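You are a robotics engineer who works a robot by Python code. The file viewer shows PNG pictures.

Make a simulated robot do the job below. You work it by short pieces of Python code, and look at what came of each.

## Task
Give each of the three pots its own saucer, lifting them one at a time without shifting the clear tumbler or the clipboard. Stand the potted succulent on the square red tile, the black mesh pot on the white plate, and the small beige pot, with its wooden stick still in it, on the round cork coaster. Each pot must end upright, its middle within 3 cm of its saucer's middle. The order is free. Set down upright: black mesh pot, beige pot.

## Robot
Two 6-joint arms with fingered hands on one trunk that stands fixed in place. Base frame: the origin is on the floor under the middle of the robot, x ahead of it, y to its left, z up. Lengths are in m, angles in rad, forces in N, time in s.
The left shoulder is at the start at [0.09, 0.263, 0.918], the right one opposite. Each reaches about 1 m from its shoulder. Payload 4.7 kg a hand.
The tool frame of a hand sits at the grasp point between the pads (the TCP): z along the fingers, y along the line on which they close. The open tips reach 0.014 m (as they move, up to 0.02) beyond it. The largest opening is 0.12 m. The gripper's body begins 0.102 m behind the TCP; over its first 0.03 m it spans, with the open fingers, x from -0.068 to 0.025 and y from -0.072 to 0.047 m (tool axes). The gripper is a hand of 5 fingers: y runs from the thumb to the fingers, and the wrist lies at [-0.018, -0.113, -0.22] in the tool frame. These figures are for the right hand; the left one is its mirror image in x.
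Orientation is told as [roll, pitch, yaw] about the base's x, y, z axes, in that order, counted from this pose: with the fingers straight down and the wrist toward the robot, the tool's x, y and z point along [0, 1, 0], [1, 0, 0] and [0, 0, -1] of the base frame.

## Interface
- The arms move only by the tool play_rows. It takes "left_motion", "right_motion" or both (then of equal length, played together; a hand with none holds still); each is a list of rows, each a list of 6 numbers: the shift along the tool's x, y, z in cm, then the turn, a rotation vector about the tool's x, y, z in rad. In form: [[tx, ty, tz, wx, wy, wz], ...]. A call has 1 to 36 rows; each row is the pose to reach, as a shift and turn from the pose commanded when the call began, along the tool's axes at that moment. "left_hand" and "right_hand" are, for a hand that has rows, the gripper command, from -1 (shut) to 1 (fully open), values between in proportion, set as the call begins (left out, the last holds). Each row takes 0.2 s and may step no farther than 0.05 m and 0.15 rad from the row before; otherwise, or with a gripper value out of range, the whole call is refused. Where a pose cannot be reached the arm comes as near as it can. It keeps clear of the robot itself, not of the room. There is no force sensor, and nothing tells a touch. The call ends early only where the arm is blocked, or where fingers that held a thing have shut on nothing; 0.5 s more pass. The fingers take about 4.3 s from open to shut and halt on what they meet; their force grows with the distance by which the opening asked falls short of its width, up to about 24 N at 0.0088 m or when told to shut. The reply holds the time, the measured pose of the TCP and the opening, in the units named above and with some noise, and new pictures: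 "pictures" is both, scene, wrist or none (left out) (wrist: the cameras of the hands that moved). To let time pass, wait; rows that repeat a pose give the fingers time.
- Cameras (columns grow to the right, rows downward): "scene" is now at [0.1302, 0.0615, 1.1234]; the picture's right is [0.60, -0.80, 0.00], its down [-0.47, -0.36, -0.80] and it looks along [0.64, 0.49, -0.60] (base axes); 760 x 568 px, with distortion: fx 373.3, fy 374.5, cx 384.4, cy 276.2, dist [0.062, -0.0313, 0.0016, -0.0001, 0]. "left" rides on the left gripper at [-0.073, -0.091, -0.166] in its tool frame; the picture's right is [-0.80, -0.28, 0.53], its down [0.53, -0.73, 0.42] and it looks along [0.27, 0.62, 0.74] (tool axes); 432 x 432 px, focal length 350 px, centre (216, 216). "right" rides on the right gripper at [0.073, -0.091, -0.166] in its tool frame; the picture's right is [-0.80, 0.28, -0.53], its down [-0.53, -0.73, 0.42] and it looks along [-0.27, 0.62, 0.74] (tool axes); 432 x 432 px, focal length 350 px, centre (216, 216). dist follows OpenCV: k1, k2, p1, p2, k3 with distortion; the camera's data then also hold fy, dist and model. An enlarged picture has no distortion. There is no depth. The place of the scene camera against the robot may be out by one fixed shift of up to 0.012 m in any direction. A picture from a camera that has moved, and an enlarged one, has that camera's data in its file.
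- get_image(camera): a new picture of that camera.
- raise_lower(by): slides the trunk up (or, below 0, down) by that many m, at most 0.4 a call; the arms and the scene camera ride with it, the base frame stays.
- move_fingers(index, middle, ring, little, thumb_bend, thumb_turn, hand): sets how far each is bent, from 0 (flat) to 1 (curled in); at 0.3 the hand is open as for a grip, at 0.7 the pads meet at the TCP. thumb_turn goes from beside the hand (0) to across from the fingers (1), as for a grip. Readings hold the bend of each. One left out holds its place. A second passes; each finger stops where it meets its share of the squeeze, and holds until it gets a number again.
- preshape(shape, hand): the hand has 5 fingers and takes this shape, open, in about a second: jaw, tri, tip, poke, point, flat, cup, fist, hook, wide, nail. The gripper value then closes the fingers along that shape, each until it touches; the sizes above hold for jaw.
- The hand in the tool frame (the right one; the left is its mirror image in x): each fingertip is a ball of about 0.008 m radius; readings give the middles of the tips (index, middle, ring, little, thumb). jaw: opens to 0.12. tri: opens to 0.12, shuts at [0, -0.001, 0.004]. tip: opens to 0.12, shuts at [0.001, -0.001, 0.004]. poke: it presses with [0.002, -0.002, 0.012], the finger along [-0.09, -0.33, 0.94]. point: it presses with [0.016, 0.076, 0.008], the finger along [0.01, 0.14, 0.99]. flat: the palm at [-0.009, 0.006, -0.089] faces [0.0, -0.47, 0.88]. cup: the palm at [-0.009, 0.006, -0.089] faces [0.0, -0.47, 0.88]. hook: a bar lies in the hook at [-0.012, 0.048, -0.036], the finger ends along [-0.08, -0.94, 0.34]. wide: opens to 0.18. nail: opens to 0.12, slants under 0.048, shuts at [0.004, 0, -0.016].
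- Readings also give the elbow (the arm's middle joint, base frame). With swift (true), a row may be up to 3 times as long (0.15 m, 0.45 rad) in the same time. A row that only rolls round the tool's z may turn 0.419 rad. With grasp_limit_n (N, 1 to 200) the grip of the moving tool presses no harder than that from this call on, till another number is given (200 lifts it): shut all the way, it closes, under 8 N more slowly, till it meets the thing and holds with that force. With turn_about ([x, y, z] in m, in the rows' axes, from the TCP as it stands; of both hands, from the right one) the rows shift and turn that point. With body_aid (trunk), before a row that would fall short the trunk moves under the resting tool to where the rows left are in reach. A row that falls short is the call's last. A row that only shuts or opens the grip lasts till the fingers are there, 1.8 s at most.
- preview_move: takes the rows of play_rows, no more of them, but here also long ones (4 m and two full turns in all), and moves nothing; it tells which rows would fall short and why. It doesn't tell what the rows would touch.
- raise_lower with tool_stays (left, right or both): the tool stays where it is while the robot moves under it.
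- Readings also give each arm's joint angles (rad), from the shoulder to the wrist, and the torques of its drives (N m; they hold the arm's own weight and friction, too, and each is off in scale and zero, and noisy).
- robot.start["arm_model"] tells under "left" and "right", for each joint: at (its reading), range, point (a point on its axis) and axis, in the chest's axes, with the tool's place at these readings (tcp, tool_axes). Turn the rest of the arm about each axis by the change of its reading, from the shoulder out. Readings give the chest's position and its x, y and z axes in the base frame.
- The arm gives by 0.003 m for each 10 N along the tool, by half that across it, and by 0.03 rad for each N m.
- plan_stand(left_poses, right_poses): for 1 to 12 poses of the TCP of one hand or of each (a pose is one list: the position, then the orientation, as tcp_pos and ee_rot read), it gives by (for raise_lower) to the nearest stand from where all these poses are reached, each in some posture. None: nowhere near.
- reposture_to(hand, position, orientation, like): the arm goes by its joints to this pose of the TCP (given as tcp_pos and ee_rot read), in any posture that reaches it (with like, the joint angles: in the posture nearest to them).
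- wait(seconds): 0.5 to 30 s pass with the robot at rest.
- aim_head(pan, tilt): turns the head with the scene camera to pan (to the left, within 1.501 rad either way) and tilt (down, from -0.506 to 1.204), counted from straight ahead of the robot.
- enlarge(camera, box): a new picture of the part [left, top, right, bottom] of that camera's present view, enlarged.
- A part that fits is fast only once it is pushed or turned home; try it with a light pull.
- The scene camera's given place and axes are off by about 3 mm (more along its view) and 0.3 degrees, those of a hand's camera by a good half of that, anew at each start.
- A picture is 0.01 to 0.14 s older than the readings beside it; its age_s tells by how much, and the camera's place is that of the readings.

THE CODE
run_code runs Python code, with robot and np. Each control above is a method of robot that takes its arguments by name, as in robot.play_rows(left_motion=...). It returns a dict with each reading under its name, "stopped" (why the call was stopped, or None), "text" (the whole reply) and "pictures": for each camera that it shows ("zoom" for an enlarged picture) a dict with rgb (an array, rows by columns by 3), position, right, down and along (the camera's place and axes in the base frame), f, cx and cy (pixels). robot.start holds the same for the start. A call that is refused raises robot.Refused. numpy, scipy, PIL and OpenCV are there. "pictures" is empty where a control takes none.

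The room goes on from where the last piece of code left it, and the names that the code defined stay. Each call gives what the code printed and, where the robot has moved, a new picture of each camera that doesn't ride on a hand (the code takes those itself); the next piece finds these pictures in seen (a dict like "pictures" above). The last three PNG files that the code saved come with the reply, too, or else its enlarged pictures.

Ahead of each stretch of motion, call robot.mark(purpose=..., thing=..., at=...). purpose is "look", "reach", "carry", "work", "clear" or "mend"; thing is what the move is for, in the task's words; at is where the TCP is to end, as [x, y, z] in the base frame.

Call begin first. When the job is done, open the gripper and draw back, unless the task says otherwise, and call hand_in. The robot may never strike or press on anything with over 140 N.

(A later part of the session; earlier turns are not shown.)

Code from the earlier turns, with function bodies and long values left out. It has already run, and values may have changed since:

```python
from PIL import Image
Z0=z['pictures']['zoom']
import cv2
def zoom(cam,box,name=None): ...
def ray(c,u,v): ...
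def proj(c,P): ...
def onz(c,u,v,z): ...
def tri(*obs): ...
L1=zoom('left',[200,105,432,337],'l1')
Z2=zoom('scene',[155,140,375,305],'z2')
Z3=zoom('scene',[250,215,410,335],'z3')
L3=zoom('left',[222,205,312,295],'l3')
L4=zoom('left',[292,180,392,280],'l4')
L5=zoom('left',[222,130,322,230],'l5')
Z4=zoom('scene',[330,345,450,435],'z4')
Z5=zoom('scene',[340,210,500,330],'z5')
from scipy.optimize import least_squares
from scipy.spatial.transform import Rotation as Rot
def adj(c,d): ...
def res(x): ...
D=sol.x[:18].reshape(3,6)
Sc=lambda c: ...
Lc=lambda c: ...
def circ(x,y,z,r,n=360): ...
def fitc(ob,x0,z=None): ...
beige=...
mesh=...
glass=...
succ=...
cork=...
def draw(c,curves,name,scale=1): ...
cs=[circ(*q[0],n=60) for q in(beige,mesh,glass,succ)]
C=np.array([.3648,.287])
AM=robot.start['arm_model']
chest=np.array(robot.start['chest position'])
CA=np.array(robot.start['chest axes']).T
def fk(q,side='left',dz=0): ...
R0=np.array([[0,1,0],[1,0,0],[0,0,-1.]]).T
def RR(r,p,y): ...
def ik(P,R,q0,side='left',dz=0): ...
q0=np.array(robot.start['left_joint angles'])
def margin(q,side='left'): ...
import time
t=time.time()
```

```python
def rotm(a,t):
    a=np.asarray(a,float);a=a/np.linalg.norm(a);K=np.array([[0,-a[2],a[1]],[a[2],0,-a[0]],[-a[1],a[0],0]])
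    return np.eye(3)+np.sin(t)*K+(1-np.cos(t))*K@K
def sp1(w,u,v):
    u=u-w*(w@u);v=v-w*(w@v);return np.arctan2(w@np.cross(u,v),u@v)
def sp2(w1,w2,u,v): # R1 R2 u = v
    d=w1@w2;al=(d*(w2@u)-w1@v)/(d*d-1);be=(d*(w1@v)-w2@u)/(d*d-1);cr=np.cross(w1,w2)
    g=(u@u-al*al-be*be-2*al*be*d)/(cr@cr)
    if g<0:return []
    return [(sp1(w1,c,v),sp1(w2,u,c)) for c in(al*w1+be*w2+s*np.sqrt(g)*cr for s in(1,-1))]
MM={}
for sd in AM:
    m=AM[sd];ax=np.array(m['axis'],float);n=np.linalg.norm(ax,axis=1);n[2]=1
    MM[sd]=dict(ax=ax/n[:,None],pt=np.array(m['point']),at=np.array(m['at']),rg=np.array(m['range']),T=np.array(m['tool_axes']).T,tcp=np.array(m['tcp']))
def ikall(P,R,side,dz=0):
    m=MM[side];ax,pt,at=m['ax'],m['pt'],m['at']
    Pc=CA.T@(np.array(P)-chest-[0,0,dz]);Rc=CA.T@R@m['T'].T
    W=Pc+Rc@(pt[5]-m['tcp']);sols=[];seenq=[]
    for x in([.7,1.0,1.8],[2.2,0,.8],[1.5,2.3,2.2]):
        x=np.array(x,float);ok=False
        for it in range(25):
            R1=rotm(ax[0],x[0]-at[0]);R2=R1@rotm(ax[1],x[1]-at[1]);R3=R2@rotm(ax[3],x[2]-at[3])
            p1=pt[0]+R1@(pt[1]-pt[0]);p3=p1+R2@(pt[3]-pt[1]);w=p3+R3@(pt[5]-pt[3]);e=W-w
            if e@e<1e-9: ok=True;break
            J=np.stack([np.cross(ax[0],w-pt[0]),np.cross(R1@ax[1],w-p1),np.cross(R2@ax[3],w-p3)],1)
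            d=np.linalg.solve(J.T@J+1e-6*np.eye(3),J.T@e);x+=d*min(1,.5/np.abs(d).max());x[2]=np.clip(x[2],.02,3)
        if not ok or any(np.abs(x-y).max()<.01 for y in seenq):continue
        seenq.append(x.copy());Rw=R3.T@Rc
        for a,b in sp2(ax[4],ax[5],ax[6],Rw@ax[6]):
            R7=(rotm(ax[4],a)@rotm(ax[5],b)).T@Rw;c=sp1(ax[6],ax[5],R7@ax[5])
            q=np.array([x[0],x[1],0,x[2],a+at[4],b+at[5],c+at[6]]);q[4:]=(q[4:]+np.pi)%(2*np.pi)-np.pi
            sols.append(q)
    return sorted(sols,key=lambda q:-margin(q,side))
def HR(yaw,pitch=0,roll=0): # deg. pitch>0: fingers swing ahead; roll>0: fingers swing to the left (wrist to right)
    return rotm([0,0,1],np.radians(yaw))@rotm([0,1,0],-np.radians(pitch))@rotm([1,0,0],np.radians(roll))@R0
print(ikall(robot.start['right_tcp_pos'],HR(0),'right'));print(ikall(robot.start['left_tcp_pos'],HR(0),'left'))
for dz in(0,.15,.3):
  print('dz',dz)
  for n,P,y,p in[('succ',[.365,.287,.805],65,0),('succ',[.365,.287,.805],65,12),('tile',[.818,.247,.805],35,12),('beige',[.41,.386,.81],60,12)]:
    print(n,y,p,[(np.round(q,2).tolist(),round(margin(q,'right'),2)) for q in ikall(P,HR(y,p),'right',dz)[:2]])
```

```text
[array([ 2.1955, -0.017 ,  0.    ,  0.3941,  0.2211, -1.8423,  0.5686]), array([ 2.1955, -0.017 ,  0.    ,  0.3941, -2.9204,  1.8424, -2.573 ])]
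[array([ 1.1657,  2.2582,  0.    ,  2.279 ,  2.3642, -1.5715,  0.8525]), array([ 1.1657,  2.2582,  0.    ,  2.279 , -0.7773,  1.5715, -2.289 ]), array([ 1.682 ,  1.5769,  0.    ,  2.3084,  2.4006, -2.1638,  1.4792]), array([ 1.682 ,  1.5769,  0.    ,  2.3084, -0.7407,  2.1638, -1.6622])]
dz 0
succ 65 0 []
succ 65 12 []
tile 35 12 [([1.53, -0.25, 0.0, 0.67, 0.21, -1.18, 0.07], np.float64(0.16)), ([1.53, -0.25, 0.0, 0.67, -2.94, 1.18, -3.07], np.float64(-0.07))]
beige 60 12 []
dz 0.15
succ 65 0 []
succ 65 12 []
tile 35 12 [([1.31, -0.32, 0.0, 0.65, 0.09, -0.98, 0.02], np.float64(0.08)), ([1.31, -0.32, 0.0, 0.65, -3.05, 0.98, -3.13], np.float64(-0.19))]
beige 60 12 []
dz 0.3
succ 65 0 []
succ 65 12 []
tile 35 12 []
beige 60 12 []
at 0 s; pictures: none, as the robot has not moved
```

```python
def best(P,R,side='left',dz=0,br=None):
    s=ikall(P,R,side,dz)
    if br is not None: s=[q for q in s if np.sign(q[5])==br]
    return (margin(s[0],side),s[0]) if s else (-9,None)
def rpy(R): return Rot.from_matrix(R@R0.T).as_euler('xyz')
print(robot.plan_stand(right_poses=[[.365,.287,.805,*rpy(HR(65,0))]])['text'])
print(ik(np.array([.365,.287,.805]),HR(65),[1.3,-.3,0,1.5,0,-1,0],'right',.1))
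print(robot.plan_stand(left_poses=[[.365,.287,.805,*rpy(HR(65,0))]])['text'])
t=time.time()
PL=[('mesh',[.5025,.337,.83]),('plate',[.535,.845,.835]),('beige',[.41,.386,.81]),('cork',[.685,.616,.81]),('succ',[.365,.287,.805]),('tile',[.818,.247,.805])]
ys=list(range(-135,121,15))
for dz in(.15,.3):
 for pi,ro in((0,0),(12,0),(0,-25),(0,25)):
  print('dz',dz,'pitch',pi,'roll',ro);print('      ',' '.join('%4d'%y for y in ys))
  for n,P in PL:
    o=[]
    for y in ys:
        m,q=best(P,HR(y,pi,ro),dz=dz);o.append('   .' if m<0 else '%3d%s'%(m*100,'+' if q[5]>0 else '-'))
    print('%6s'%n,' '.join(o))
print(time.time()-t)
```

```text
by: None
(array([ 1.1092, -0.4014,  0.    ,  1.4789,  0.6611, -2.0071, -0.1496]), np.float64(0.21859753656292072))
by: None
dz 0.15 pitch 0 roll 0
       -135 -120 -105  -90  -75  -60  -45  -30  -15    0   15   30   45   60   75   90  105  120
  mesh    .    .    .  15-  30-  35-  25-  16-   9-    .    .    .    .    .    .    .    .    .
 plate    .    .    .    .    .    .    .  42-  66-  86-  98-  97-  84-  65-  44-  25-  10-    .
 beige    .   1-  24-  36-  28-  20-  11-   2-    .    .    .    .    .    .    .    .    .    .
  cork    .    .    .    .  13-  26-  42-  55-  63-  63-  56-  43-  29-  15-   2-    .    .    .
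  succ    .    .  15-   8-   0-    .    .    .    .    .    .    .    .    .    .    .    .    .
  tile    .    .    .  29-  31-  38-  42-  43-  40-  35-  29-  23-  16-   9-   2-    .   1-    .
dz 0.15 pitch 12 roll 0
       -135 -120 -105  -90  -75  -60  -45  -30  -15    0   15   30   45   60   75   90  105  120
  mesh    .    .  11-  34-  49-  36-  23-  10-   0-    .    .    .    .    .    .    .    .    .
 plate    .    .    .    .    .    .    .  40-  84+  83-  95-  93-  98-  76-  46-  23-   6-    .
 beige    .   4-  32-  46-  36-  28-    .    .    .    .    .    .    .    .    .    .    .    .
  cork    .    .    .    .    .  31-  57-  79-  92-  92-  79-  59-  38-  20-   7-    .    .    .
  succ    .   9-  25-  16-   5-    .    .    .    .    .    .    .    .    .    .    .    .    .
  tile    .    .    .    .  39-  51-  59-  61-  57-  50-  43-  36-  28-  18-   8-   2-    .    .
dz 0.15 pitch 0 roll -25
       -135 -120 -105  -90  -75  -60  -45  -30  -15    0   15   30   45   60   75   90  105  120
  mesh    .    .    .    .   3-  24-  45-  42-  29-  16-   5-    .    .    .    .    .    .    .
 plate    .    .    .    .    .    .    .    .    .    .  66-  97-  98-  93-  95-  80-  48-  22-
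 beige    .    .    .    .  23-  50-  41-  30-  21+    .    .    .    .    .    .    .    .    .
  cork    .    .    .    .    .    .    .  30-  50-  69-  83-  85-  74-  55-  34-  15-    .    .
  succ    .    .    .   0-  24-  20-  11-   0-    .    .    .    .    .    .    .    .    .    .
  tile    .    .    .    .    .    .  42-  49-  54-  55-  50-  42-  34-  26-  18-   9-   0-    .
dz 0.15 pitch 0 roll 25
       -135 -120 -105  -90  -75  -60  -45  -30  -15    0   15   30   45   60   75   90  105  120
  mesh  10-  32-  38-  26-  15-   6-    .    .    .    .    .    .    .    .    .    .    .    .
 plate    .    .    .    .  23-  57-  89+ 100+  99- 102-  90-  65-  42-  25-  14-   7-   9-    .
 beige  38-  34-  25-  14-   4-    .    .    .    .    .    .    .    .    .    .    .    .    .
  cork    .    .  10-  32-  53-  70-  78-  75-  63-  47-  32-  19-   9-   1-    .    .    .    .
  succ  13-   4-    .    .    .    .    .    .    .    .    .    .    .    .    .    .    .    .
  tile    .  19-  31-  41-  46-  48-  46-  42-  38-  33-  27-  20-  15-  20-    .    .    .    .
dz 0.3 pitch 0 roll 0
       -135 -120 -105  -90  -75  -60  -45  -30  -15    0   15   30   45   60   75   90  105  120
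  mesh    .    .   1-  18-  33-  44-  36-  28-  21-  16-   9-   0-    .    .    .    .    .    .
 plate    .    .    .    .    .    .    .    .  62-  87- 103- 109-  97-  80-  62-  46-  32-  22-
 beige    .    .  17-  38-  41-  33-  25-  16-   9-   3-    .    .    .    .    .    .    .    .
  cork    .    .    .    .    .  45-  60-  74-  83-  85-  79-  68-  55-  42-  29-  18-  10-   5-
  succ    .    .   4-  21-  16-   8-   1-    .    .    .    .    .    .    .    .    .    .    .
  tile    .    .    .    .  42-  61-  66-  69-  65-  60-  55-  50-  45-  36-  29-  29-    .    .
dz 0.3 pitch 12 roll 0
       -135 -120 -105  -90  -75  -60  -45  -30  -15    0   15   30   45   60   75   90  105  120
  mesh    .    .  10-  33-  54-  49-  37-  26-  16-  10-   7-   9-  15-  22-  12-    .    .    .
 plate    .    .    .    .    .    .    .    .  64-  95- 110- 108- 109-  88-  64-  44-  28-  19-
 beige    .    .  22-  49-  51-  40-  29-  18-   8-   0-    .    .    .   3-  12-    .    .    .
  cork    .    .    .    .    .    .  68-  91- 108- 109-  99-  85-  66-  49-  34-  21-  12-   7-
  succ    .    .  20-  33-  24-  14-   4-    .    .    .    .    .    .    .    .    .    .    .
  tile    .    .    .    .  34-  70-  76-  71-  65-  57-  49-  43-  39-  37-  33-    .    .    .
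dz 0.3 pitch 0 roll -25
       -135 -120 -105  -90  -75  -60  -45  -30  -15    0   15   30   45   60   75   90  105  120
  mesh    .    .    .    .   6-  27-  47-  55-  43-  31-  21-  13-   8-   8-  11-  12-   4-    .
 plate    .    .    .    .    .    .    .    .    .    .  37-  82- 106- 109- 110-  88-  63-  41-
 beige    .    .    .    .  18-  42-  55-  45-  34-  23-  13-   4-    .    .    .    .   5-    .
  cork    .    .    .    .    .    .    .    .  53-  85- 100- 104-  96-  80-  61-  43-  28-  15-
  succ    .    .    .    .  13-  36-  29-  19-   9-   0-    .    .    .    .    .    .    .    .
  tile    .    .    .    .    .    .    .  63-  77-  74-  68-  61-  53-  46-  41-  37-  26-  23-
dz 0.3 pitch 0 roll 25
       -135 -120 -105  -90  -75  -60  -45  -30  -15    0   15   30   45   60   75   90  105  120
  mesh   9-  29-  47-  39-  28-  20-  13-  10-  11-  14-  14-   8-    .    .    .    .    .    .
 plate    .    .    .    .    .  55-  87- 107- 116- 117- 102-  81-  63-  47-  37-  32-    .    .
 beige  25-  47-  38-  29-  19-  10-   2-    .    .    .   1-   6-    .    .    .    .    .    .
  cork    .    .    .  45-  67-  85-  95-  95-  87-  74-  60-  47-  36-  27-  21-  21-    .    .
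  succ  17-  21-  13-   4-    .    .    .    .    .    .    .    .    .    .    .    .    .    .
  tile    .    .  50-  61-  69-  66-  60-  54-  48-  43-  41-  40-  41-    .    .    .    .    .
3.5433661937713623
at 0 s; pictures: scene
```

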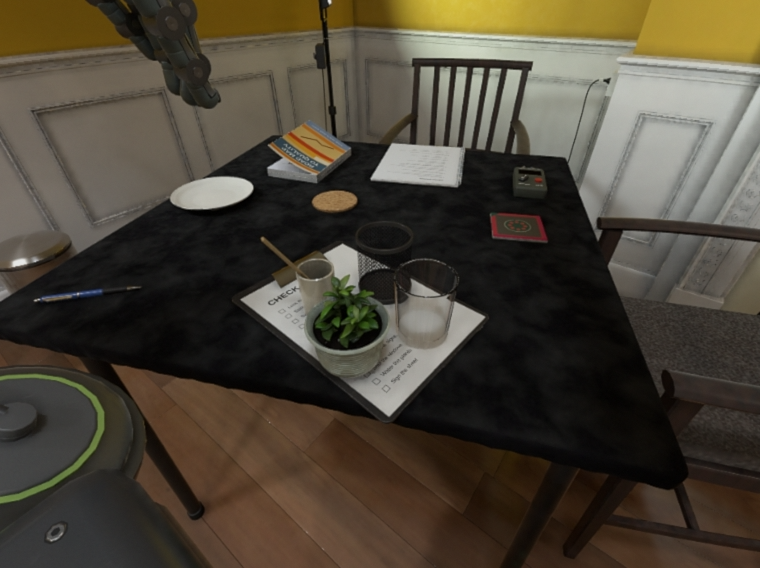

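```python
ys=list(range(-135,121,15))
for dz in(.35,.45,.54):
 for pi,ro in((0,0),(12,0),(10,-25),(10,20)):
  print('dz',dz,'pitch',pi,'roll',ro);print('      ',' '.join('%5d'%y for y in ys))
  for n,P in PL:
    o=[]
    for y in ys:
        s=ikall(P,HR(y,pi,ro),'left',dz);c=[]
        for br in(1,-1):
            m=max([margin(q) for q in s if np.sign(q[5])==br]+[-9]);c.append(' .' if m<0 else '%2d'%min(99,m*100))
        o.append('/'.join(c))
    print('%6s'%n,' '.join(o))
```

```text
.  ./ .  ./ .  ./ .  ./ . 32/32 29/84 21/99 39/99  6/99  ./90  ./65  ./44
 beige  ./ .  ./ .  ./ .  1/ 1 25/25 52/52 50/68 27/56  ./44 24/32 22/22  ./14  ./ 9  6/ 7 10/10 17/17 15/15 16/16
  cork  ./ .  ./ .  ./ .  ./ .  ./ .  ./ .  ./ .  ./ . 38/38 42/86  ./99 37/99 13/99  ./97  ./76  2/57 15/40 23/26
  succ  ./ .  ./ .  ./ .  1/ 1 26/26 47/51 29/41  6/31  ./21 12/12  5/ 5  ./ 1  ./ 0  ./ .  ./ .  ./ .  ./ .  ./ .
  tile  ./ .  ./ .  ./ .  ./ .  ./ .  ./ .  ./ . 59/59 17/75  ./70  4/63  ./54  7/45 33/38 34/34 32/32 33/33  ./ .
dz 0.35 pitch 10 roll 20
        -135  -120  -105   -90   -75   -60   -45   -30   -15     0    15    30    45    60    75    90   105   120
  mesh  ./ . 21/21 45/45 59/59 47/47 36/36 26/26  9/20  ./17  ./18  ./23  ./22 17/19 16/16  ./ .  ./ .  ./ .  ./ .
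 plate  ./ .  ./ .  ./ .  ./ .  ./ .  ./ . 37/37 81/81 95/99 21/99  8/99  9/99  ./85  ./65  ./49  ./40  ./42  ./ .
 beige  7/ 7 33/33 60/60 51/51 40/40 29/29 20/20 10/12  ./ 7  ./ 6  ./ 8  ./13 15/21 22/22  0/ 0  ./ .  ./ .  ./ .
  cork  ./ .  ./ .  ./ .  ./ . 48/48 84/84 99/99 69/99 21/99  ./99  ./88  ./72  0/56 12/43 17/33 18/29  ./ .  ./ .
  succ  5/ 5 30/30 35/35 26/26 17/17  9/ 9  2/ 2  ./ .  ./ .  ./ .  ./ .  ./ .  ./ .  ./ .  ./ .  ./ .  ./ .  ./ .
  tile  ./ .  ./ .  ./ . 60/60 74/74 56/70 26/63  ./56  ./49  ./42 29/38 36/36 36/36  ./ .  ./ .  ./ .  ./ .  ./ .
dz 0.45 pitch 0 roll 0
        -135  -120  -105   -90   -75   -60   -45   -30   -15     0    15    30    45    60    75    90   105   120
  mesh  ./ .  ./ . 12/12 28/28 44/44 57/57 47/63 20/55  ./49  ./45  ./43  ./44 14/41 31/34 21/21  6/ 6  ./ .  ./ .
 plate  ./ .  ./ .  ./ .  ./ .  ./ .  ./ .  ./ .  ./ .  ./ . 34/34 42/67  ./84 33/93 19/96  3/90  ./76  ./66  ./42
 beige  ./ .  2/ 2 20/20 38/38 55/55 61/61 52/54 22/47  ./40  2/36  ./33  ./32  2/33 19/36 26/26 11/11  ./ .  ./ .
  cork  ./ .  ./ .  ./ .  ./ .  ./ .  ./ .  ./ . 52/52 64/78 19/94  ./99  6/99  ./90  ./77  ./65  ./55  ./50  ./ .
  succ  ./ .  ./ . 11/11 28/28 44/44 41/41 35/35 27/29  6/25  ./23  ./22  7/19  9/ 9  2/ 2  0/ 0  1/ 1  6/ 6  ./ .
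  tile  ./ .  ./ .  ./ .  ./ .  ./ .  ./ . 42/42 33/63  8/59  ./54  ./50  4/46 17/43 24/42  ./ .  ./ .  ./ .  ./ .
dz 0.45 pitch 12 roll 0
        -135  -120  -105   -90   -75   -60   -45   -30   -15     0    15    30    45    60    75    90   105   120
  mesh  ./ .  ./ . 15/15 36/36 57/57 76/76 60/66 30/56  1/48  ./42  ./40 11/38 28/28 22/22 21/21 20/20  ./ .  ./ .
 plate  ./ .  ./ .  ./ .  ./ .  ./ .  ./ .  ./ .  ./ .  ./ . 46/46 54/80  1/98 13/99  ./99  ./92  ./75  ./63  ./34
 beige  ./ .  ./ . 20/20 43/43 66/66 71/71 60/60 39/51  3/43  ./37  ./33  0/32 26/34 30/30 26/26 26/26  5/ 5  ./ .
  cork  ./ .  ./ .  ./ .  ./ .  ./ .  ./ .  ./ . 50/50 81/84 25/99  3/99  ./99  ./94  0/84 11/69 17/56 18/47  ./ .
  succ  ./ .  ./ . 18/18 40/40 57/57 48/48 41/41 34/34 18/29  ./26  ./24  8/ 8  ./ .  ./ .  ./ .  ./ .  ./ .  ./ .
  tile  ./ .  ./ .  ./ .  ./ .  ./ .  ./ . 56/56 51/64 14/59  ./52  2/46 29/40 37/37 36/36  ./ .  ./ .  ./ .  ./ .
dz 0.45 pitch 10 roll -25
        -135  -120  -105   -90   -75   -60   -45   -30   -15     0    15    30    45    60    75    90   105   120
  mesh  ./ .  ./ .  ./ .  3/ 3 22/22 44/44 60/67 37/85  8/71  ./60 19/50  ./44  ./42 24/34 22/22 15/15 14/14 17/17
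 plate  ./ .  ./ .  ./ .  ./ .  ./ .  ./ .  ./ .  ./ .  ./ .  ./ .  ./ . 38/38  ./81 40/99  ./99  ./99  ./86  ./67
 beige  ./ .  ./ .  ./ .  4/ 4 25/25 49/49 72/74 52/79 25/68  ./57 28/48  ./40  ./36 14/35 32/32 22/22 18/18 20/20
  cork  ./ .  ./ .  ./ .  ./ .  ./ .  ./ .  ./ .  ./ .  ./ . 33/33 31/81  8/99  9/99  ./98  ./91 13/81 23/64 27/51
  succ  ./ .  ./ .  ./ .  4/ 4 27/27 50/50 57/66 37/56 14/47  ./39  9/34  ./30  ./23  4/ 4  ./ .  ./ .  ./ .  ./ .
  tile  ./ .  ./ .  ./ .  ./ .  ./ .  ./ .  ./ .  ./ . 51/51  4/66  9/59  ./51 17/44 37/37 34/34 32/32  ./ .  ./ .
dz 0.45 pitch 10 roll 20
        -135  -120  -105   -90   -75   -60   -45   -30   -15     0    15    30    45    60    75    90   105   120
  mesh  3/ 3 24/24 46/46 67/67 68/68 57/57 39/49  7/43  ./41  ./39  ./29 18/22 20/20 22/22 11/11  ./ .  ./ .  ./ .
 plate  ./ .  ./ .  ./ .  ./ .  ./ .  ./ .  ./ . 37/37 77/77 54/97  ./99  ./99  ./99  ./86  ./73  ./43  ./ .  ./ .
 beige  7/ 7 30/30 54/54 73/73 62/62 53/53 44/44 18/38  ./33  ./32  ./34 18/30 25/25 26/26 18/18  ./ .  ./ .  ./ .
  cork  ./ .  ./ .  ./ .  ./ .  ./ . 42/42 80/80 93/99 41/99  ./99  ./95  ./89 10/81 19/68 23/53  ./ .  ./ .  ./ .
  succ  6/ 6 28/28 51/51 50/50 42/42 35/35 29/29  6/26  ./25  ./ 9  ./ .  ./ .  ./ .  ./ .  ./ .  5/ 5  ./ .  ./ .
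  tile  ./ .  ./ .  ./ .  ./ . 50/50 65/65 34/60  ./53  ./46 14/41 37/37 35/35  ./ .  ./ .  ./ .  ./ .  ./ .  ./ .
dz 0.54 pitch 0 roll 0
        -135  -120  -105   -90   -75   -60   -45   -30   -15     0    15    30    45    60    75    90   105   120
  mesh  0/ 0 11/11 25/25 40/40 55/55 69/69 57/79 38/75 10/68  ./61  ./53  ./46 17/39 31/35 33/33 27/27 12/12  ./ .
 plate  ./ .  ./ .  ./ .  ./ .  ./ .  ./ .  ./ .  ./ .  ./ .  ./ .  ./ . 34/34  9/54 13/59  ./55  ./38  ./ .  ./ .
 beige  ./ . 13/13 29/29 45/45 62/62 78/78 70/78 46/71 14/65  ./61  ./58  ./56  7/48 22/43 32/40 34/34 17/17  1/ 1
  cork  ./ .  ./ .  ./ .  ./ .  ./ .  ./ .  ./ .  ./ .  ./ . 51/51  ./68  3/76  ./77  ./71  ./57  ./ .  ./ .  ./ .
  succ  ./ .  8/ 8 23/23 40/40 56/56 58/66 45/60 28/55  7/51  ./42  ./32  8/23 15/15 10/10  8/ 8  9/ 9 12/12  8/ 8
  tile  ./ .  ./ .  ./ .  ./ .  ./ .  ./ .  ./ .  ./ .  ./ .  ./35  ./35  ./ .  ./ .  ./ .  ./ .  ./ .  ./ .  ./ .
dz 0.54 pitch 12 roll 0
        -135  -120  -105   -90   -75   -60   -45   -30   -15     0    15    30    45    60    75    90   105   120
  mesh  ./ .  9/ 9 24/24 43/43 63/63 83/83 83/83 55/77 21/69  ./59  ./48 17/38 29/29 25/25 23/23 25/25 14/14  ./ .
 plate  ./ .  ./ .  ./ .  ./ .  ./ .  ./ .  ./ .  ./ .  ./ .  ./ .  ./ . 28/60 11/74  ./78  ./72  ./55  ./ .  ./ .
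 beige  ./ .  8/ 8 26/26 46/46 67/67 89/89 86/86 70/77 31/69  ./63  ./59  9/47 34/38 31/31 28/28 29/29 21/21  0/ 0
  cork  ./ .  ./ .  ./ .  ./ .  ./ .  ./ .  ./ .  ./ .  ./ . 64/64  ./81  ./89  ./87 13/80 24/62  ./ .  ./ .  ./ .
  succ  ./ .  7/ 7 26/26 46/46 67/67 75/75 67/67 55/61 27/53  ./40  ./27 15/15  6/ 6  0/ 0  ./ .  1/ 1  6/ 6  5/ 5
  tile  ./ .  ./ .  ./ .  ./ .  ./ .  ./ .  ./ .  ./ . 40/51  ./51 20/45 40/40  ./ .  ./ .  ./ .  ./ .  ./ .  ./ .
dz 0.54 pitch 10 roll -25
        -135  -120  -105   -90   -75   -60   -45   -30   -15     0    15    30    45    60    75    90   105   120
  mesh  4/ 4  5/ 5  7/ 7 16/16 31/31 49/49 71/71 64/88 37/85  3/79  9/70  ./58  0/46 33/34 25/25 20/20 19/19 21/21
 plate  ./ .  ./ .  ./ .  ./ .  ./ .  ./ .  ./ .  ./ .  ./ .  ./ .  ./ .  ./ .  ./ . 14/61  ./78  ./82  ./77  5/58
 beige  ./ .  ./ .  ./ . 13/13 30/30 51/51 73/73 78/97 56/89 24/81  ./75  ./68  ./57 26/44 33/33 26/26 23/23 24/24
  cork  ./ .  ./ .  ./ .  ./ .  ./ .  ./ .  ./ .  ./ .  ./ .  ./ .  ./ . 28/61 18/82  ./90 13/84 28/78 35/61  ./ .
  succ  ./ .  ./ .  ./ . 14/14 33/33 54/54 76/76 65/79 45/74 19/66  ./54  ./41  1/27 14/14  3/ 3  ./ .  ./ .  ./ .
  tile  ./ .  ./ .  ./ .  ./ .  ./ .  ./ .  ./ .  ./ .  ./ .  ./ .  ./53  ./50 42/43 38/38  ./ .  ./ .  ./ .  ./ .
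dz 0.54 pitch 10 roll 20
        -135  -120  -105   -90   -75   -60   -45   -30   -15     0    15    30    45    60    75    90   105   120
  mesh 12/12 30/30 51/51 72/72 84/84 75/78 46/70 11/60  ./49  ./38 12/30 25/25 23/23 24/24 26/26  7/ 7  ./ .  ./ .
 plate  ./ .  ./ .  ./ .  ./ .  ./ .  ./ .  ./ .  ./ .  ./ . 57/57  8/74  ./79  ./74  ./59  ./ .  ./ .  ./ .  ./ .
 beige 13/13 33/33 54/54 77/77 88/88 78/78 67/70 28/64  ./60  ./48 14/39 31/31 28/28 28/28 31/31 11/11  ./ .  ./ .
  cork  ./ .  ./ .  ./ .  ./ .  ./ .  ./ .  ./ . 60/60 69/80  1/89  ./87 11/82 25/65  ./ .  ./ .  ./ .  ./ .  ./ .
  succ 13/13 34/34 55/55 76/76 69/69 62/62 46/54 15/42  ./29  5/17  3/ 7  0/ 0  ./ .  0/ 0  5/ 5 12/12  ./ .  ./ .
  tile  ./ .  ./ .  ./ .  ./ .  ./ .  ./ . 48/48  7/51  ./46 41/41  ./ .  ./ .  ./ .  ./ .  ./ .  ./ .  ./ .  ./ .
at 0 s; pictures: none, as the robot has not moved
```

```python
DZ=.5
plan=[('mesh pre',[.5025,.337,.93],20),('mesh',[.5025,.337,.828],20),('plate up',[.535,.845,.92],45),('plate',[.535,.845,.83],45),('beige pre',[.43,.37,.92],25),('beige',[.41,.386,.81],25),('cork',[.685,.616,.81],25),('cork up',[.685,.616,.92],25),('succ pre',[.365,.30,.89],30),('succ',[.365,.287,.80],30),('tile',[.818,.247,.80],10),('tile up',[.818,.247,.92],10)]
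for n,P,y in plan:
    m,q=best(P,HR(y),dz=DZ,br=-1);print(n,round(m,2),np.round(q,2),fk(q,dz=DZ)[2][3])
print(robot.plan_stand(left_poses=[[*P,*rpy(HR(y))] for n,P,y in plan])['text'])
qa=np.array(robot.start['left_joint angles']);qb=best([.5025,.337,.95],HR(20),dz=DZ,br=-1)[1];print(qb)
A=fk(qa,dz=DZ)[0];B=fk(qb,dz=DZ)[0]
for s in np.linspace(0,1,11):
    t,R,p=fk(qa+(qb-qa)*s,dz=DZ);print(round(s,1),t,R[:,2],'dev %.3f'%(np.linalg.norm(np.cross(t-A,B-A))/np.linalg.norm(B-A)),p[3])
```

```text
mesh pre 0.32 [ 0.01  0.19  0.    2.19 -0.05 -1.6   0.39] [0.1078 0.347  0.9867]
mesh 0.53 [-0.07  0.12  0.    1.95 -0.1  -1.27  0.37] [0.0693 0.3192 0.9806]
plate up 1.03 [ 0.16  1.03  0.    1.06  0.72 -0.87  0.52] [0.155  0.6295 1.1948]
plate 0.73 [ 0.25  0.9   0.    0.77  0.69 -0.68  0.36] [0.1928 0.5936 1.157 ]
beige pre 0.2 [-0.16  0.26  0.    2.31 -0.04 -1.57  0.5 ] [0.0292 0.3752 0.9934]
beige 0.46 [-0.29  0.21  0.    2.06 -0.07 -1.19  0.48] [-0.0263  0.3532  0.9968]
cork 0.92 [ 0.4   0.61  0.    0.96  0.41 -0.81  0.29] [0.2669 0.4953 1.099 ]
cork up 0.91 [ 0.38  0.72  0.    1.27  0.46 -1.1   0.39] [0.2512 0.5351 1.123 ]
succ pre 0.14 [-0.36 -0.15  0.    2.37 -0.32 -1.4   0.28] [-0.0434  0.1969  0.9975]
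succ 0.22 [-0.42 -0.19  0.    2.12 -0.36 -1.1   0.35] [-0.063   0.1809  1.0061]
tile 0.51 [ 0.73  0.11  0.    0.68 -0.08 -0.78  0.39] [0.3893 0.2717 1.1103]
tile up 0.54 [ 0.7   0.14  0.    1.11 -0.03 -1.17  0.34] [0.3804 0.2864 1.1023]
by: None
[ 0.0391  0.2097  0.      2.2314 -0.0374 -1.669   0.4027]
0.0 [0.2354 0.3595 1.5655] [ 0.0029  0.0017 -1.    ] dev 0.000 [-0.0612  0.6012  1.6314]
0.1 [0.293  0.2712 1.5737] [-0.0708 -0.4903 -0.8687] dev 0.104 [0.0228 0.6376 1.6121]
0.2 [0.3309 0.2076 1.6143] [-0.2168 -0.8637 -0.4551] dev 0.186 [0.1012 0.6623 1.5689]
0.3 [0.3759 0.1932 1.6715] [-0.2716 -0.9516  0.1439] dev 0.239 [0.1677 0.6739 1.5048]
0.4 [0.4447 0.2331 1.7105] [-0.1243 -0.7068  0.6965] dev 0.281 [0.2171 0.6712 1.4248]
0.5 [0.5334 0.311  1.6947] [ 0.2004 -0.2293  0.9525] dev 0.328 [0.2462 0.6534 1.3352]
0.6 [0.6185 0.3964 1.6047] [0.5513 0.2784 0.7865] dev 0.369 [0.2538 0.6203 1.2434]
0.7 [0.6703 0.4565 1.4486] [0.7449 0.6087 0.2733] dev 0.368 [0.241  0.5723 1.1567]
0.8 [0.6674 0.4682 1.2594] [ 0.6785  0.6439 -0.3537] dev 0.301 [0.2109 0.5105 1.082 ]
0.9 [0.6066 0.425  1.0806] [ 0.3851  0.4001 -0.8317] dev 0.170 [0.1683 0.437  1.0249]
1.0 [0.5026 0.337  0.95  ] [-0.  0. -1.] dev 0.000 [0.1195 0.3544 0.9894]
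at 0 s; pictures: scene
```

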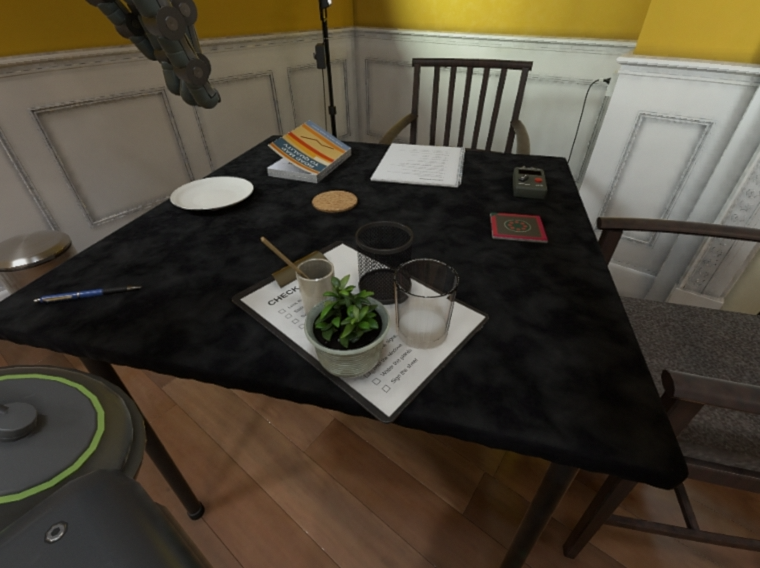

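```python
def ps(*poses):
    r=robot.plan_stand(left_poses=[[*map(float,P),*map(float,rpy(R))] for P,R in poses]);return r['by']
t=time.time()
for n,P,y in plan: print(n,ps((P,HR(y))))
print(time.time()-t)
for pi,ro in((0,0),(0,-20),(0,20),(-10,0)):
    print(pi,ro,[(y,ps(([.365,.287,.80],HR(y,pi,ro)))) for y in(-115,-100,-85,0,15,30,45)])
print(time.time()-t)
```

```text
mesh pre 0.4
mesh 0.3
plate up 0.2
plate 0.1
beige pre 0.5
beige -0.1
cork 0.0
cork up 0.1
succ pre None
succ None
tile 0.1
tile up 0.2
1.7206296920776367
0 0 [(-115, 0.0), (-100, 0.0), (-85, 0.0), (0, 0.4), (15, 0.4), (30, None), (45, None)]
0 -20 [(-115, None), (-100, 0.0), (-85, 0.0), (0, -0.2), (15, -0.2), (30, 0.4), (45, 0.5)]
0 20 [(-115, 0.0), (-100, 0.0), (-85, -0.1), (0, None), (15, None), (30, None), (45, None)]
-10 0 [(-115, 0.0), (-100, 0.0), (-85, 0.0), (0, 0.4), (15, 0.4), (30, 0.4), (45, None)]
5.559302806854248
at 0 s; pictures: scene
```

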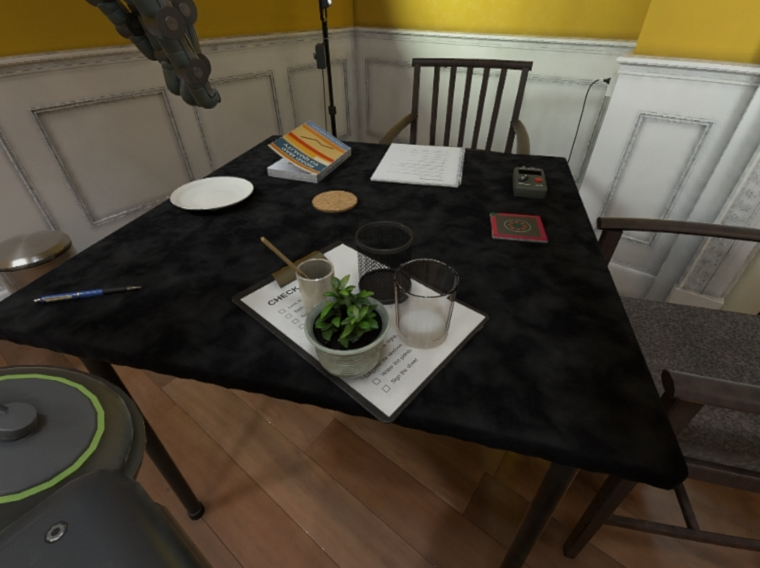

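```python
allp=[(P,HR(y)) for n,P,y in plan[:8]]+[([.365,.287,.80],HR(32,0,-25)),([.35,.32,.88],HR(32,0,-25)),([.818,.247,.80],HR(25,0,-25))]
b=ps(*allp);print(b)
if b is not None:
    robot.mark(purpose='reach',thing='black mesh pot',at=[.5025,.337,.95])
    r=robot.raise_lower(by=0.4);print(r['stopped'])
    if not r['stopped']: r=robot.raise_lower(by=0.1)
    print(r['text'])
```

```text
None
at 0 s; pictures: scene
```

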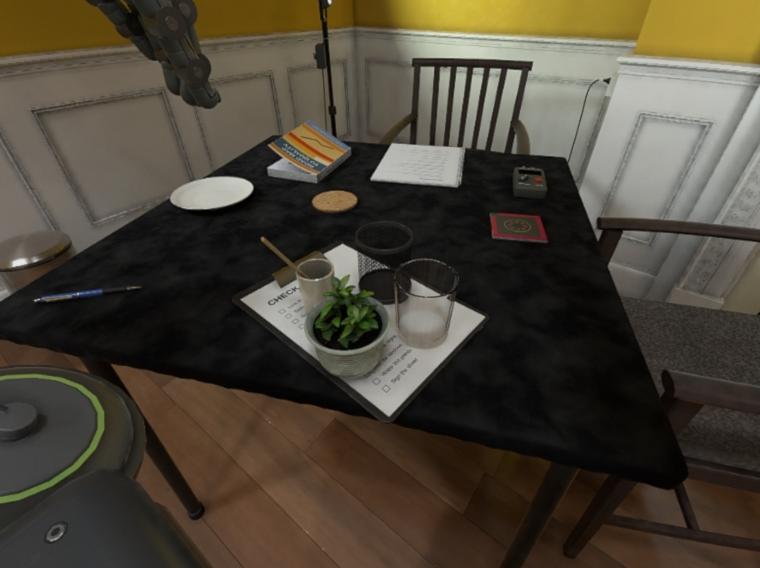

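```python
anchor=allp[4]
for i,(P,R) in enumerate(allp):
    m,q=best(P,R,dz=.5,br=-1);print(i,P,ps((P,R)),ps(anchor,(P,R)),round(m,2),np.round(q,2))
for ro in(-20,-30,-40):
  for y in(25,35):
    for P in([.365,.287,.80],[.365,.287,.84],[.35,.32,.85],[.365,.30,.88]):
        m,q=best(P,HR(y,0,ro),dz=.5,br=-1);print(ro,y,P,ps(anchor,(P,HR(y,0,ro))),round(m,2),np.round(q,2),fk(q,dz=.5)[2][3])
```

```text
0 [0.5025, 0.337, 0.93] 0.4 0.5 0.32 [ 0.01  0.19  0.    2.19 -0.05 -1.6   0.39]
1 [0.5025, 0.337, 0.828] 0.3 0.5 0.53 [-0.07  0.12  0.    1.95 -0.1  -1.27  0.37]
2 [0.535, 0.845, 0.92] 0.2 0.5 1.03 [ 0.16  1.03  0.    1.06  0.72 -0.87  0.52]
3 [0.535, 0.845, 0.83] 0.1 None 0.73 [ 0.25  0.9   0.    0.77  0.69 -0.68  0.36]
4 [0.43, 0.37, 0.92] 0.5 0.5 0.2 [-0.16  0.26  0.    2.31 -0.04 -1.57  0.5 ]
5 [0.41, 0.386, 0.81] -0.1 0.5 0.46 [-0.29  0.21  0.    2.06 -0.07 -1.19  0.48]
6 [0.685, 0.616, 0.81] 0.0 0.5 0.92 [ 0.4   0.61  0.    0.96  0.41 -0.81  0.29]
7 [0.685, 0.616, 0.92] 0.1 0.5 0.91 [ 0.38  0.72  0.    1.27  0.46 -1.1   0.39]
8 [0.365, 0.287, 0.8] 0.4 0.5 0.44 [-0.51  0.06  0.    2.08  0.15 -0.84  0.57]
9 [0.35, 0.32, 0.88] -0.2 0.5 0.2 [-0.53  0.23  0.    2.31  0.19 -1.03  0.73]
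10 [0.818, 0.247, 0.8] 0.0 None 0.57 [ 0.62  0.16  0.    0.79  0.23 -0.63  0.61]
-20 25 [0.365, 0.287, 0.8] 0.5 0.42 [-0.48  0.07  0.    2.09  0.17 -0.92  0.44] [-0.1023  0.2877  1.012 ]
-20 25 [0.365, 0.287, 0.84] 0.5 0.3 [-0.47  0.09  0.    2.21  0.16 -1.04  0.47] [-0.1019  0.2945  1.0122]
-20 25 [0.35, 0.32, 0.85] 0.5 0.28 [-0.5   0.22  0.    2.24  0.23 -1.02  0.56] [-0.1184  0.3486  1.0274]
-20 25 [0.365, 0.3, 0.88] 0.5 0.19 [-0.46  0.17  0.    2.32  0.18 -1.15  0.55] [-0.0975  0.3293  1.0145]
-20 35 [0.365, 0.287, 0.8] 0.5 0.39 [-0.49 -0.01  0.    2.1  -0.01 -0.91  0.59] [-0.1046  0.2491  1.0126]
-20 35 [0.365, 0.287, 0.84] 0.5 0.29 [-0.49 -0.01  0.    2.22 -0.01 -1.04  0.59] [-0.1038  0.251   1.0122]
-20 35 [0.35, 0.32, 0.85] 0.5 0.26 [-0.52  0.12  0.    2.26  0.05 -1.04  0.69] [-0.1211  0.3058  1.0217]
-20 35 [0.365, 0.3, 0.88] 0.5 0.18 [-0.47  0.06  0.    2.34  0.01 -1.17  0.65] [-0.0994  0.2815  1.0105]
-30 25 [0.365, 0.287, 0.8] 0.5 0.48 [-0.5   0.16  0.    2.03  0.41 -0.77  0.45] [-0.1149  0.3243  1.0212]
-30 25 [0.365, 0.287, 0.84] 0.5 0.36 [-0.5   0.19  0.    2.15  0.38 -0.87  0.52] [-0.118   0.3345  1.0243]
-30 25 [0.35, 0.32, 0.85] 0.5 0.34 [-0.54  0.32  0.    2.17  0.43 -0.83  0.6 ] [-0.1333  0.3845  1.0445]
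-30 25 [0.365, 0.3, 0.88] 0.5 0.25 [-0.5   0.27  0.    2.26  0.38 -0.95  0.63] [-0.1171  0.3703  1.0321]
-30 35 [0.365, 0.287, 0.8] 0.5 0.46 [-0.53  0.07  0.    2.05  0.2  -0.75  0.63] [-0.1227  0.2836  1.0208]
-30 35 [0.365, 0.287, 0.84] 0.5 0.33 [-0.53  0.08  0.    2.18  0.18 -0.86  0.67] [-0.1256  0.2889  1.0225]
-30 35 [0.35, 0.32, 0.85] 0.5 0.31 [-0.56  0.21  0.    2.2   0.23 -0.84  0.76] [-0.1421  0.3408  1.0377]
-30 35 [0.365, 0.3, 0.88] 0.5 0.22 [-0.52  0.16  0.    2.29  0.19 -0.97  0.76] [-0.1251  0.3212  1.0256]
-40 25 [0.365, 0.287, 0.8] 0.5 0.57 [-0.51  0.23  0.    1.94  0.71 -0.61  0.34] [-0.1217  0.3509  1.0294]
-40 25 [0.365, 0.287, 0.84] 0.5 0.44 [-0.53  0.26  0.    2.07  0.64 -0.69  0.47] [-0.1284  0.3626  1.0356]
-40 25 [0.35, 0.32, 0.85] 0.5 0.43 [-0.56  0.38  0.    2.08  0.7  -0.64  0.52] [-0.1421  0.4076  1.0579]
-40 25 [0.365, 0.3, 0.88] 0.5 0.34 [-0.53  0.35  0.    2.18  0.6  -0.75  0.62] [-0.1309  0.3972  1.0477]
-40 35 [0.365, 0.287, 0.8] 0.5 0.54 [-0.55  0.14  0.    1.98  0.46 -0.57  0.57] [-0.1344  0.3102  1.0287]
-40 35 [0.365, 0.287, 0.84] 0.5 0.41 [-0.56  0.16  0.    2.1   0.4  -0.67  0.66] [-0.1411  0.3174  1.0331]
-40 35 [0.35, 0.32, 0.85] 0.5 0.39 [-0.6   0.28  0.    2.12  0.44 -0.63  0.74] [-0.1562  0.3649  1.0515]
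-40 35 [0.365, 0.3, 0.88] 0.5 0.3 [-0.57  0.23  0.    2.22  0.37 -0.75  0.79] [-0.1443  0.3492  1.0407]
at 0 s; pictures: scene
```

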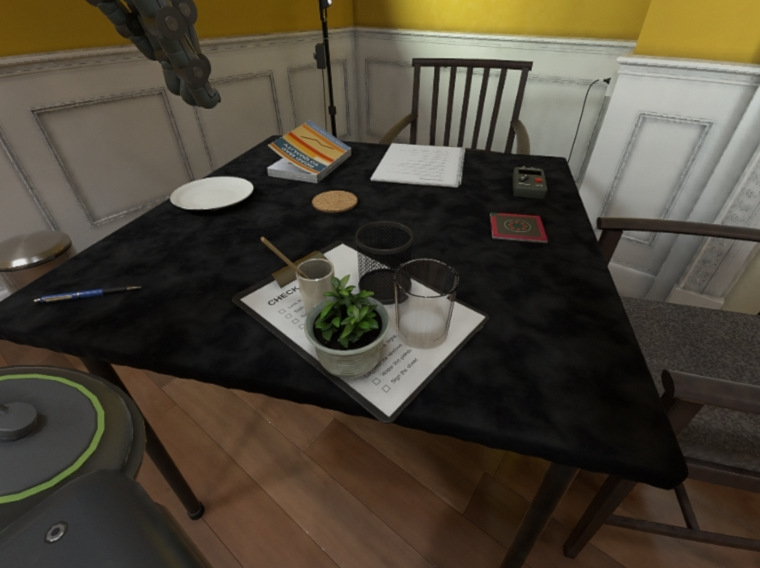

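```python
robot.mark(purpose='reach',thing='black mesh pot',at=[.5025,.337,.93])
r=robot.raise_lower(by=0.4);print(r['stopped'])
if not r['stopped']: r=robot.raise_lower(by=0.06)
print(r['text']);last=r
```

```text
the arm was blocked (arm near the robot's body); the commanded pose is now the measured one
time: 1.4
left_tcp_pos: [0.2401, 0.3624, 1.088]
left_ee_rot: [-0.005, 0.007, 0.0]
left_finger_gap: 0.1195
left_shape: jaw
left_bend: [0.3, 0.3, 0.3, 0.3, 0.3, 0.97]
left_fingertips: [[-0.0073, 0.0677, 0.0038], [0.0123, 0.0689, 0.0054], [0.0329, 0.0685, -0.0002], [0.0508, 0.0672, -0.0221], [0.0, -0.0696, 0.0027]]
left_joint angles: [1.148, 2.302, 0.0, 2.281, -0.754, 1.536, -2.314]
left_joint torques: [-1.06, 4.51, 0.12, -8.09, -0.97, -0.88, 0.08]
left_elbow: [-0.058, 0.6005, 1.1573]
right_tcp_pos: [0.6989, 0.134, 1.1677]
right_ee_rot: [-0.003, 0.007, 0.0]
right_finger_gap: 0.1197
right_shape: jaw
right_bend: [0.3, 0.3, 0.3, 0.3, 0.3, 0.97]
right_fingertips: [[0.0072, 0.0681, 0.0035], [-0.0135, 0.0682, 0.0048], [-0.0333, 0.0694, 0.0], [-0.0513, 0.0681, -0.0221], [0.0007, -0.0693, 0.0027]]
right_joint angles: [2.169, -0.014, 0.0, 0.463, 0.216, -1.888, 0.572]
right_joint torques: [33.39, 16.87, -3.74, 6.65, -0.66, 1.24, -0.39]
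right_elbow: [0.4073, -0.0548, 1.1689]
trunk travel left (down, up): [-0.408, 0.532]
chest position: [0.0035, 0.0025, 0.9327]
chest axes: [[1.0, 0.0, -0.0043], [0.0, 1.0, -0.0034], [0.0043, 0.0034, 1.0]]
head pan, tilt: [0.649, 0.634]
stopped: the arm was blocked (arm near the robot's body); the commanded pose is now the measured one
at 1 s; pictures: scene
```

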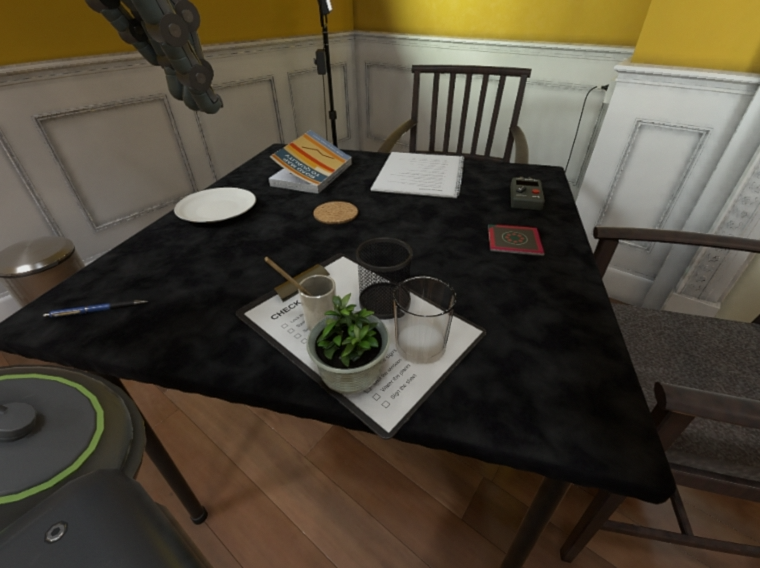

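```python
last=r
for k in('left_motion','right_motion'):
    for row in([0,0,0,0,0,0],[0,5,0,0,0,0],[5,0,0,0,0,0],[-5,0,0,0,0,0],[0,-5,0,0,0,0],[0,0,5,0,0,0],[0,0,-5,0,0,0]):
        p=robot.preview_move(**{k:[row]});print(k,row,p['text'])
print(p.keys())
```

```text
left_motion [0, 0, 0, 0, 0, 0] every row is in reach
left fingertips at the last pose, as now bent (base frame): [[0.306, 0.354, 1.086], [0.306, 0.374, 1.085], [0.307, 0.394, 1.09], [0.305, 0.412, 1.112], [0.169, 0.361, 1.087]]
left_motion [0, 5, 0, 0, 0, 0] every row is in reach
left fingertips at the last pose, as now bent (base frame): [[0.356, 0.354, 1.086], [0.356, 0.374, 1.085], [0.357, 0.394, 1.09], [0.355, 0.412, 1.112], [0.219, 0.361, 1.087]]
left_motion [5, 0, 0, 0, 0, 0] left hand would fall short: row 1 (row 1: the arm can't take that pose from this posture; short by 0.023 m and 0.0 rad; the last pose is in reach with the trunk moved by -0.05 m; with body_aid the robot looks for a place from which the rows are in reach)
left fingertips at the last pose, as now bent (base frame): [[0.306, 0.404, 1.086], [0.306, 0.424, 1.085], [0.307, 0.444, 1.09], [0.305, 0.462, 1.112], [0.169, 0.411, 1.087]]
left_motion [-5, 0, 0, 0, 0, 0] left hand would fall short: row 1 (row 1: joint 2 at its end (1 is at the shoulder); short by 0.009 m and 0.0 rad; the last pose is in reach with the trunk moved by 0.05 m; with body_aid the robot looks for a place from which the rows are in reach)
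left fingertips at the last pose, as now bent (base frame): [[0.306, 0.304, 1.086], [0.306, 0.324, 1.085], [0.307, 0.344, 1.09], [0.305, 0.362, 1.112], [0.169, 0.311, 1.087]]
left_motion [0, -5, 0, 0, 0, 0] every row is in reach
left fingertips at the last pose, as now bent (base frame): [[0.256, 0.354, 1.086], [0.256, 0.374, 1.085], [0.257, 0.394, 1.09], [0.255, 0.412, 1.112], [0.119, 0.361, 1.087]]
left_motion [0, 0, 5, 0, 0, 0] left hand would fall short: row 1 (row 1: the arm can't take that pose from this posture; short by 0.01 m and 0.0 rad; the last pose is in reach with the trunk moved by -0.05 m; with body_aid the robot looks for a place from which the rows are in reach)
left fingertips at the last pose, as now bent (base frame): [[0.306, 0.354, 1.036], [0.306, 0.374, 1.035], [0.307, 0.394, 1.04], [0.305, 0.412, 1.062], [0.169, 0.361, 1.037]]
left_motion [0, 0, -5, 0, 0, 0] every row is in reach
left fingertips at the last pose, as now bent (base frame): [[0.306, 0.354, 1.136], [0.306, 0.374, 1.135], [0.307, 0.394, 1.14], [0.305, 0.412, 1.162], [0.169, 0.361, 1.137]]
right_motion [0, 0, 0, 0, 0, 0] every row is in reach
right fingertips at the last pose, as now bent (base frame): [[0.763, 0.138, 1.166], [0.763, 0.118, 1.165], [0.764, 0.098, 1.17], [0.762, 0.08, 1.192], [0.626, 0.131, 1.167]]
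right_motion [0, 5, 0, 0, 0, 0] right hand would fall short: row 1 (row 1: the arm would meet the robot's body; short by 0.046 m and 0.0 rad; the last pose is in reach with the trunk moved by 0.2 m; with body_aid the robot looks for a place from which the rows are in reach)
right fingertips at the last pose, as now bent (base frame): [[0.813, 0.138, 1.166], [0.813, 0.118, 1.165], [0.814, 0.098, 1.17], [0.812, 0.08, 1.192], [0.676, 0.131, 1.167]]
right_motion [5, 0, 0, 0, 0, 0] right hand would fall short: row 1 (row 1: the arm would meet the robot's body; short by 0.047 m and 0.0 rad; the last pose is in reach with the trunk moved by 0.2 m; with body_aid the robot looks for a place from which the rows are in reach)
right fingertips at the last pose, as now bent (base frame): [[0.763, 0.188, 1.166], [0.763, 0.168, 1.165], [0.764, 0.148, 1.17], [0.762, 0.13, 1.192], [0.626, 0.181, 1.167]]
right_motion [-5, 0, 0, 0, 0, 0] right hand would fall short: row 1 (row 1: joint 5 at its end (1 is at the shoulder); short by 0.011 m and 0.0 rad; no clear posture reaches the last pose from here; it does with the tool turned by [0.524, 0.0, 0.0] rad about the base axes; with body_aid the robot looks for a place from which the rows are in reach)
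right fingertips at the last pose, as now bent (base frame): [[0.763, 0.088, 1.166], [0.763, 0.068, 1.165], [0.764, 0.048, 1.17], [0.762, 0.03, 1.192], [0.626, 0.081, 1.167]]
right_motion [0, -5, 0, 0, 0, 0] right hand would fall short: row 1 (row 1: joint 5 at its end (1 is at the shoulder); short by 0.027 m and 0.0 rad; no clear posture reaches the last pose from here; with body_aid the robot looks for a place from which the rows are in reach)
right fingertips at the last pose, as now bent (base frame): [[0.713, 0.138, 1.166], [0.713, 0.118, 1.165], [0.714, 0.098, 1.17], [0.712, 0.08, 1.192], [0.576, 0.131, 1.167]]
right_motion [0, 0, 5, 0, 0, 0] every row is in reach
right fingertips at the last pose, as now bent (base frame): [[0.763, 0.138, 1.116], [0.763, 0.118, 1.115], [0.764, 0.098, 1.12], [0.762, 0.08, 1.142], [0.626, 0.131, 1.117]]
right_motion [0, 0, -5, 0, 0, 0] right hand would fall short: row 1 (row 1: the arm would meet the robot's body; short by 0.048 m and 0.0 rad; the last pose is in reach with the trunk moved by 0.05 m; with body_aid the robot looks for a place from which the rows are in reach)
right fingertips at the last pose, as now bent (base frame): [[0.763, 0.138, 1.216], [0.763, 0.118, 1.215], [0.764, 0.098, 1.22], [0.762, 0.08, 1.242], [0.626, 0.131, 1.217]]
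dict_keys(['stopped', 'text', 'right hand would fall short', 'right fingertips at the last pose, as now bent (base frame)', 'pictures'])
at 1 s; pictures: scene
```

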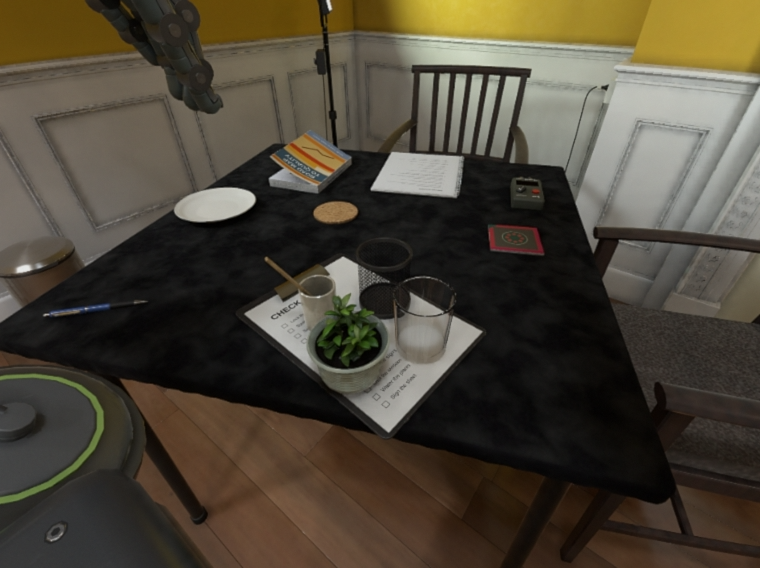

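```python
def mpose(r,side='left'): return np.array(r[side+'_tcp_pos']),RR(*r[side+'_ee_rot'])
def torows(P0,Ra,poses): return [[*map(float,Ra.T@(P-P0)*100),*map(float,Rot.from_matrix(Ra.T@R).as_rotvec())] for P,R in poses]
qr=np.array(last['right_joint angles']);dq=np.array([-.08,.14,0,0,0,0,0])
P0,Ra,_=fk(qr,'right',.026)
poses=[fk(qr+dq*s,'right',.026)[:2] for s in(.2,.5,.8,1)]
print(P0,poses[-1][0]);rows=torows(P0,Ra,poses)
p=robot.preview_move(right_motion=rows);print(p['text'])
if p['text'].startswith('every'):
    robot.mark(purpose='mend',thing='right arm, too near the body for the trunk to rise',at=poses[-1][0].tolist())
    r=robot.play_rows(right_motion=rows);print(r['stopped'],r['right_tcp_pos'],r['right_joint angles'])
    if not r['stopped']:
        robot.mark(purpose='reach',thing='black mesh pot',at=[.5025,.337,.93])
        r=robot.raise_lower(by=0.4);print(r['stopped'])
        if not r['stopped']: r=robot.raise_lower(by=0.034)
    print(r['text']);last=r
```

```text
[0.6934 0.1291 1.1702] [0.7489 0.0265 1.1676]
every row is in reach
right fingertips at the last pose, as now bent (base frame): [[0.819, 0.027, 1.161], [0.816, 0.007, 1.158], [0.815, -0.013, 1.162], [0.811, -0.032, 1.183], [0.682, 0.038, 1.168]]
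None [0.7513, 0.0302, 1.1689] [2.087, 0.127, 0.0, 0.478, 0.216, -1.895, 0.572]
None
time: 10.9
left_tcp_pos: [0.2403, 0.3636, 1.5225]
left_ee_rot: [-0.004, 0.002, 0.002]
left_finger_gap: 0.1195
left_shape: jaw
left_bend: [0.3, 0.3, 0.3, 0.3, 0.3, 0.97]
left_fingertips: [[-0.0073, 0.0677, 0.0038], [0.0123, 0.0689, 0.0054], [0.0329, 0.0685, -0.0002], [0.0508, 0.0672, -0.0221], [0.0, -0.0696, 0.0027]]
left_joint angles: [1.148, 2.307, 0.0, 2.272, -0.75, 1.539, -2.32]
left_joint torques: [-0.98, 6.34, 0.19, -8.31, -0.85, -1.02, -0.06]
left_elbow: [-0.0634, 0.6022, 1.5901]
right_tcp_pos: [0.7521, 0.0307, 1.6015]
right_ee_rot: [0.068, 0.045, -0.131]
right_finger_gap: 0.1197
right_shape: jaw
right_bend: [0.3, 0.3, 0.3, 0.3, 0.3, 0.97]
right_fingertips: [[0.0072, 0.0681, 0.0035], [-0.0135, 0.0682, 0.0048], [-0.0333, 0.0694, 0.0], [-0.0513, 0.0681, -0.0221], [0.0007, -0.0693, 0.0027]]
right_joint angles: [2.093, 0.129, 0.0, 0.468, 0.218, -1.892, 0.569]
right_joint torques: [34.63, 14.02, -4.54, 4.66, -0.64, 1.21, -0.35]
right_elbow: [0.4376, -0.1164, 1.6026]
trunk travel left (down, up): [-0.842, 0.098]
chest position: [0.0044, 0.0039, 1.3643]
chest axes: [[1.0, 0.0, -0.0032], [0.0, 1.0, -0.0024], [0.0032, 0.0024, 1.0]]
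head pan, tilt: [0.649, 0.634]
at 11 s; pictures: scene
```

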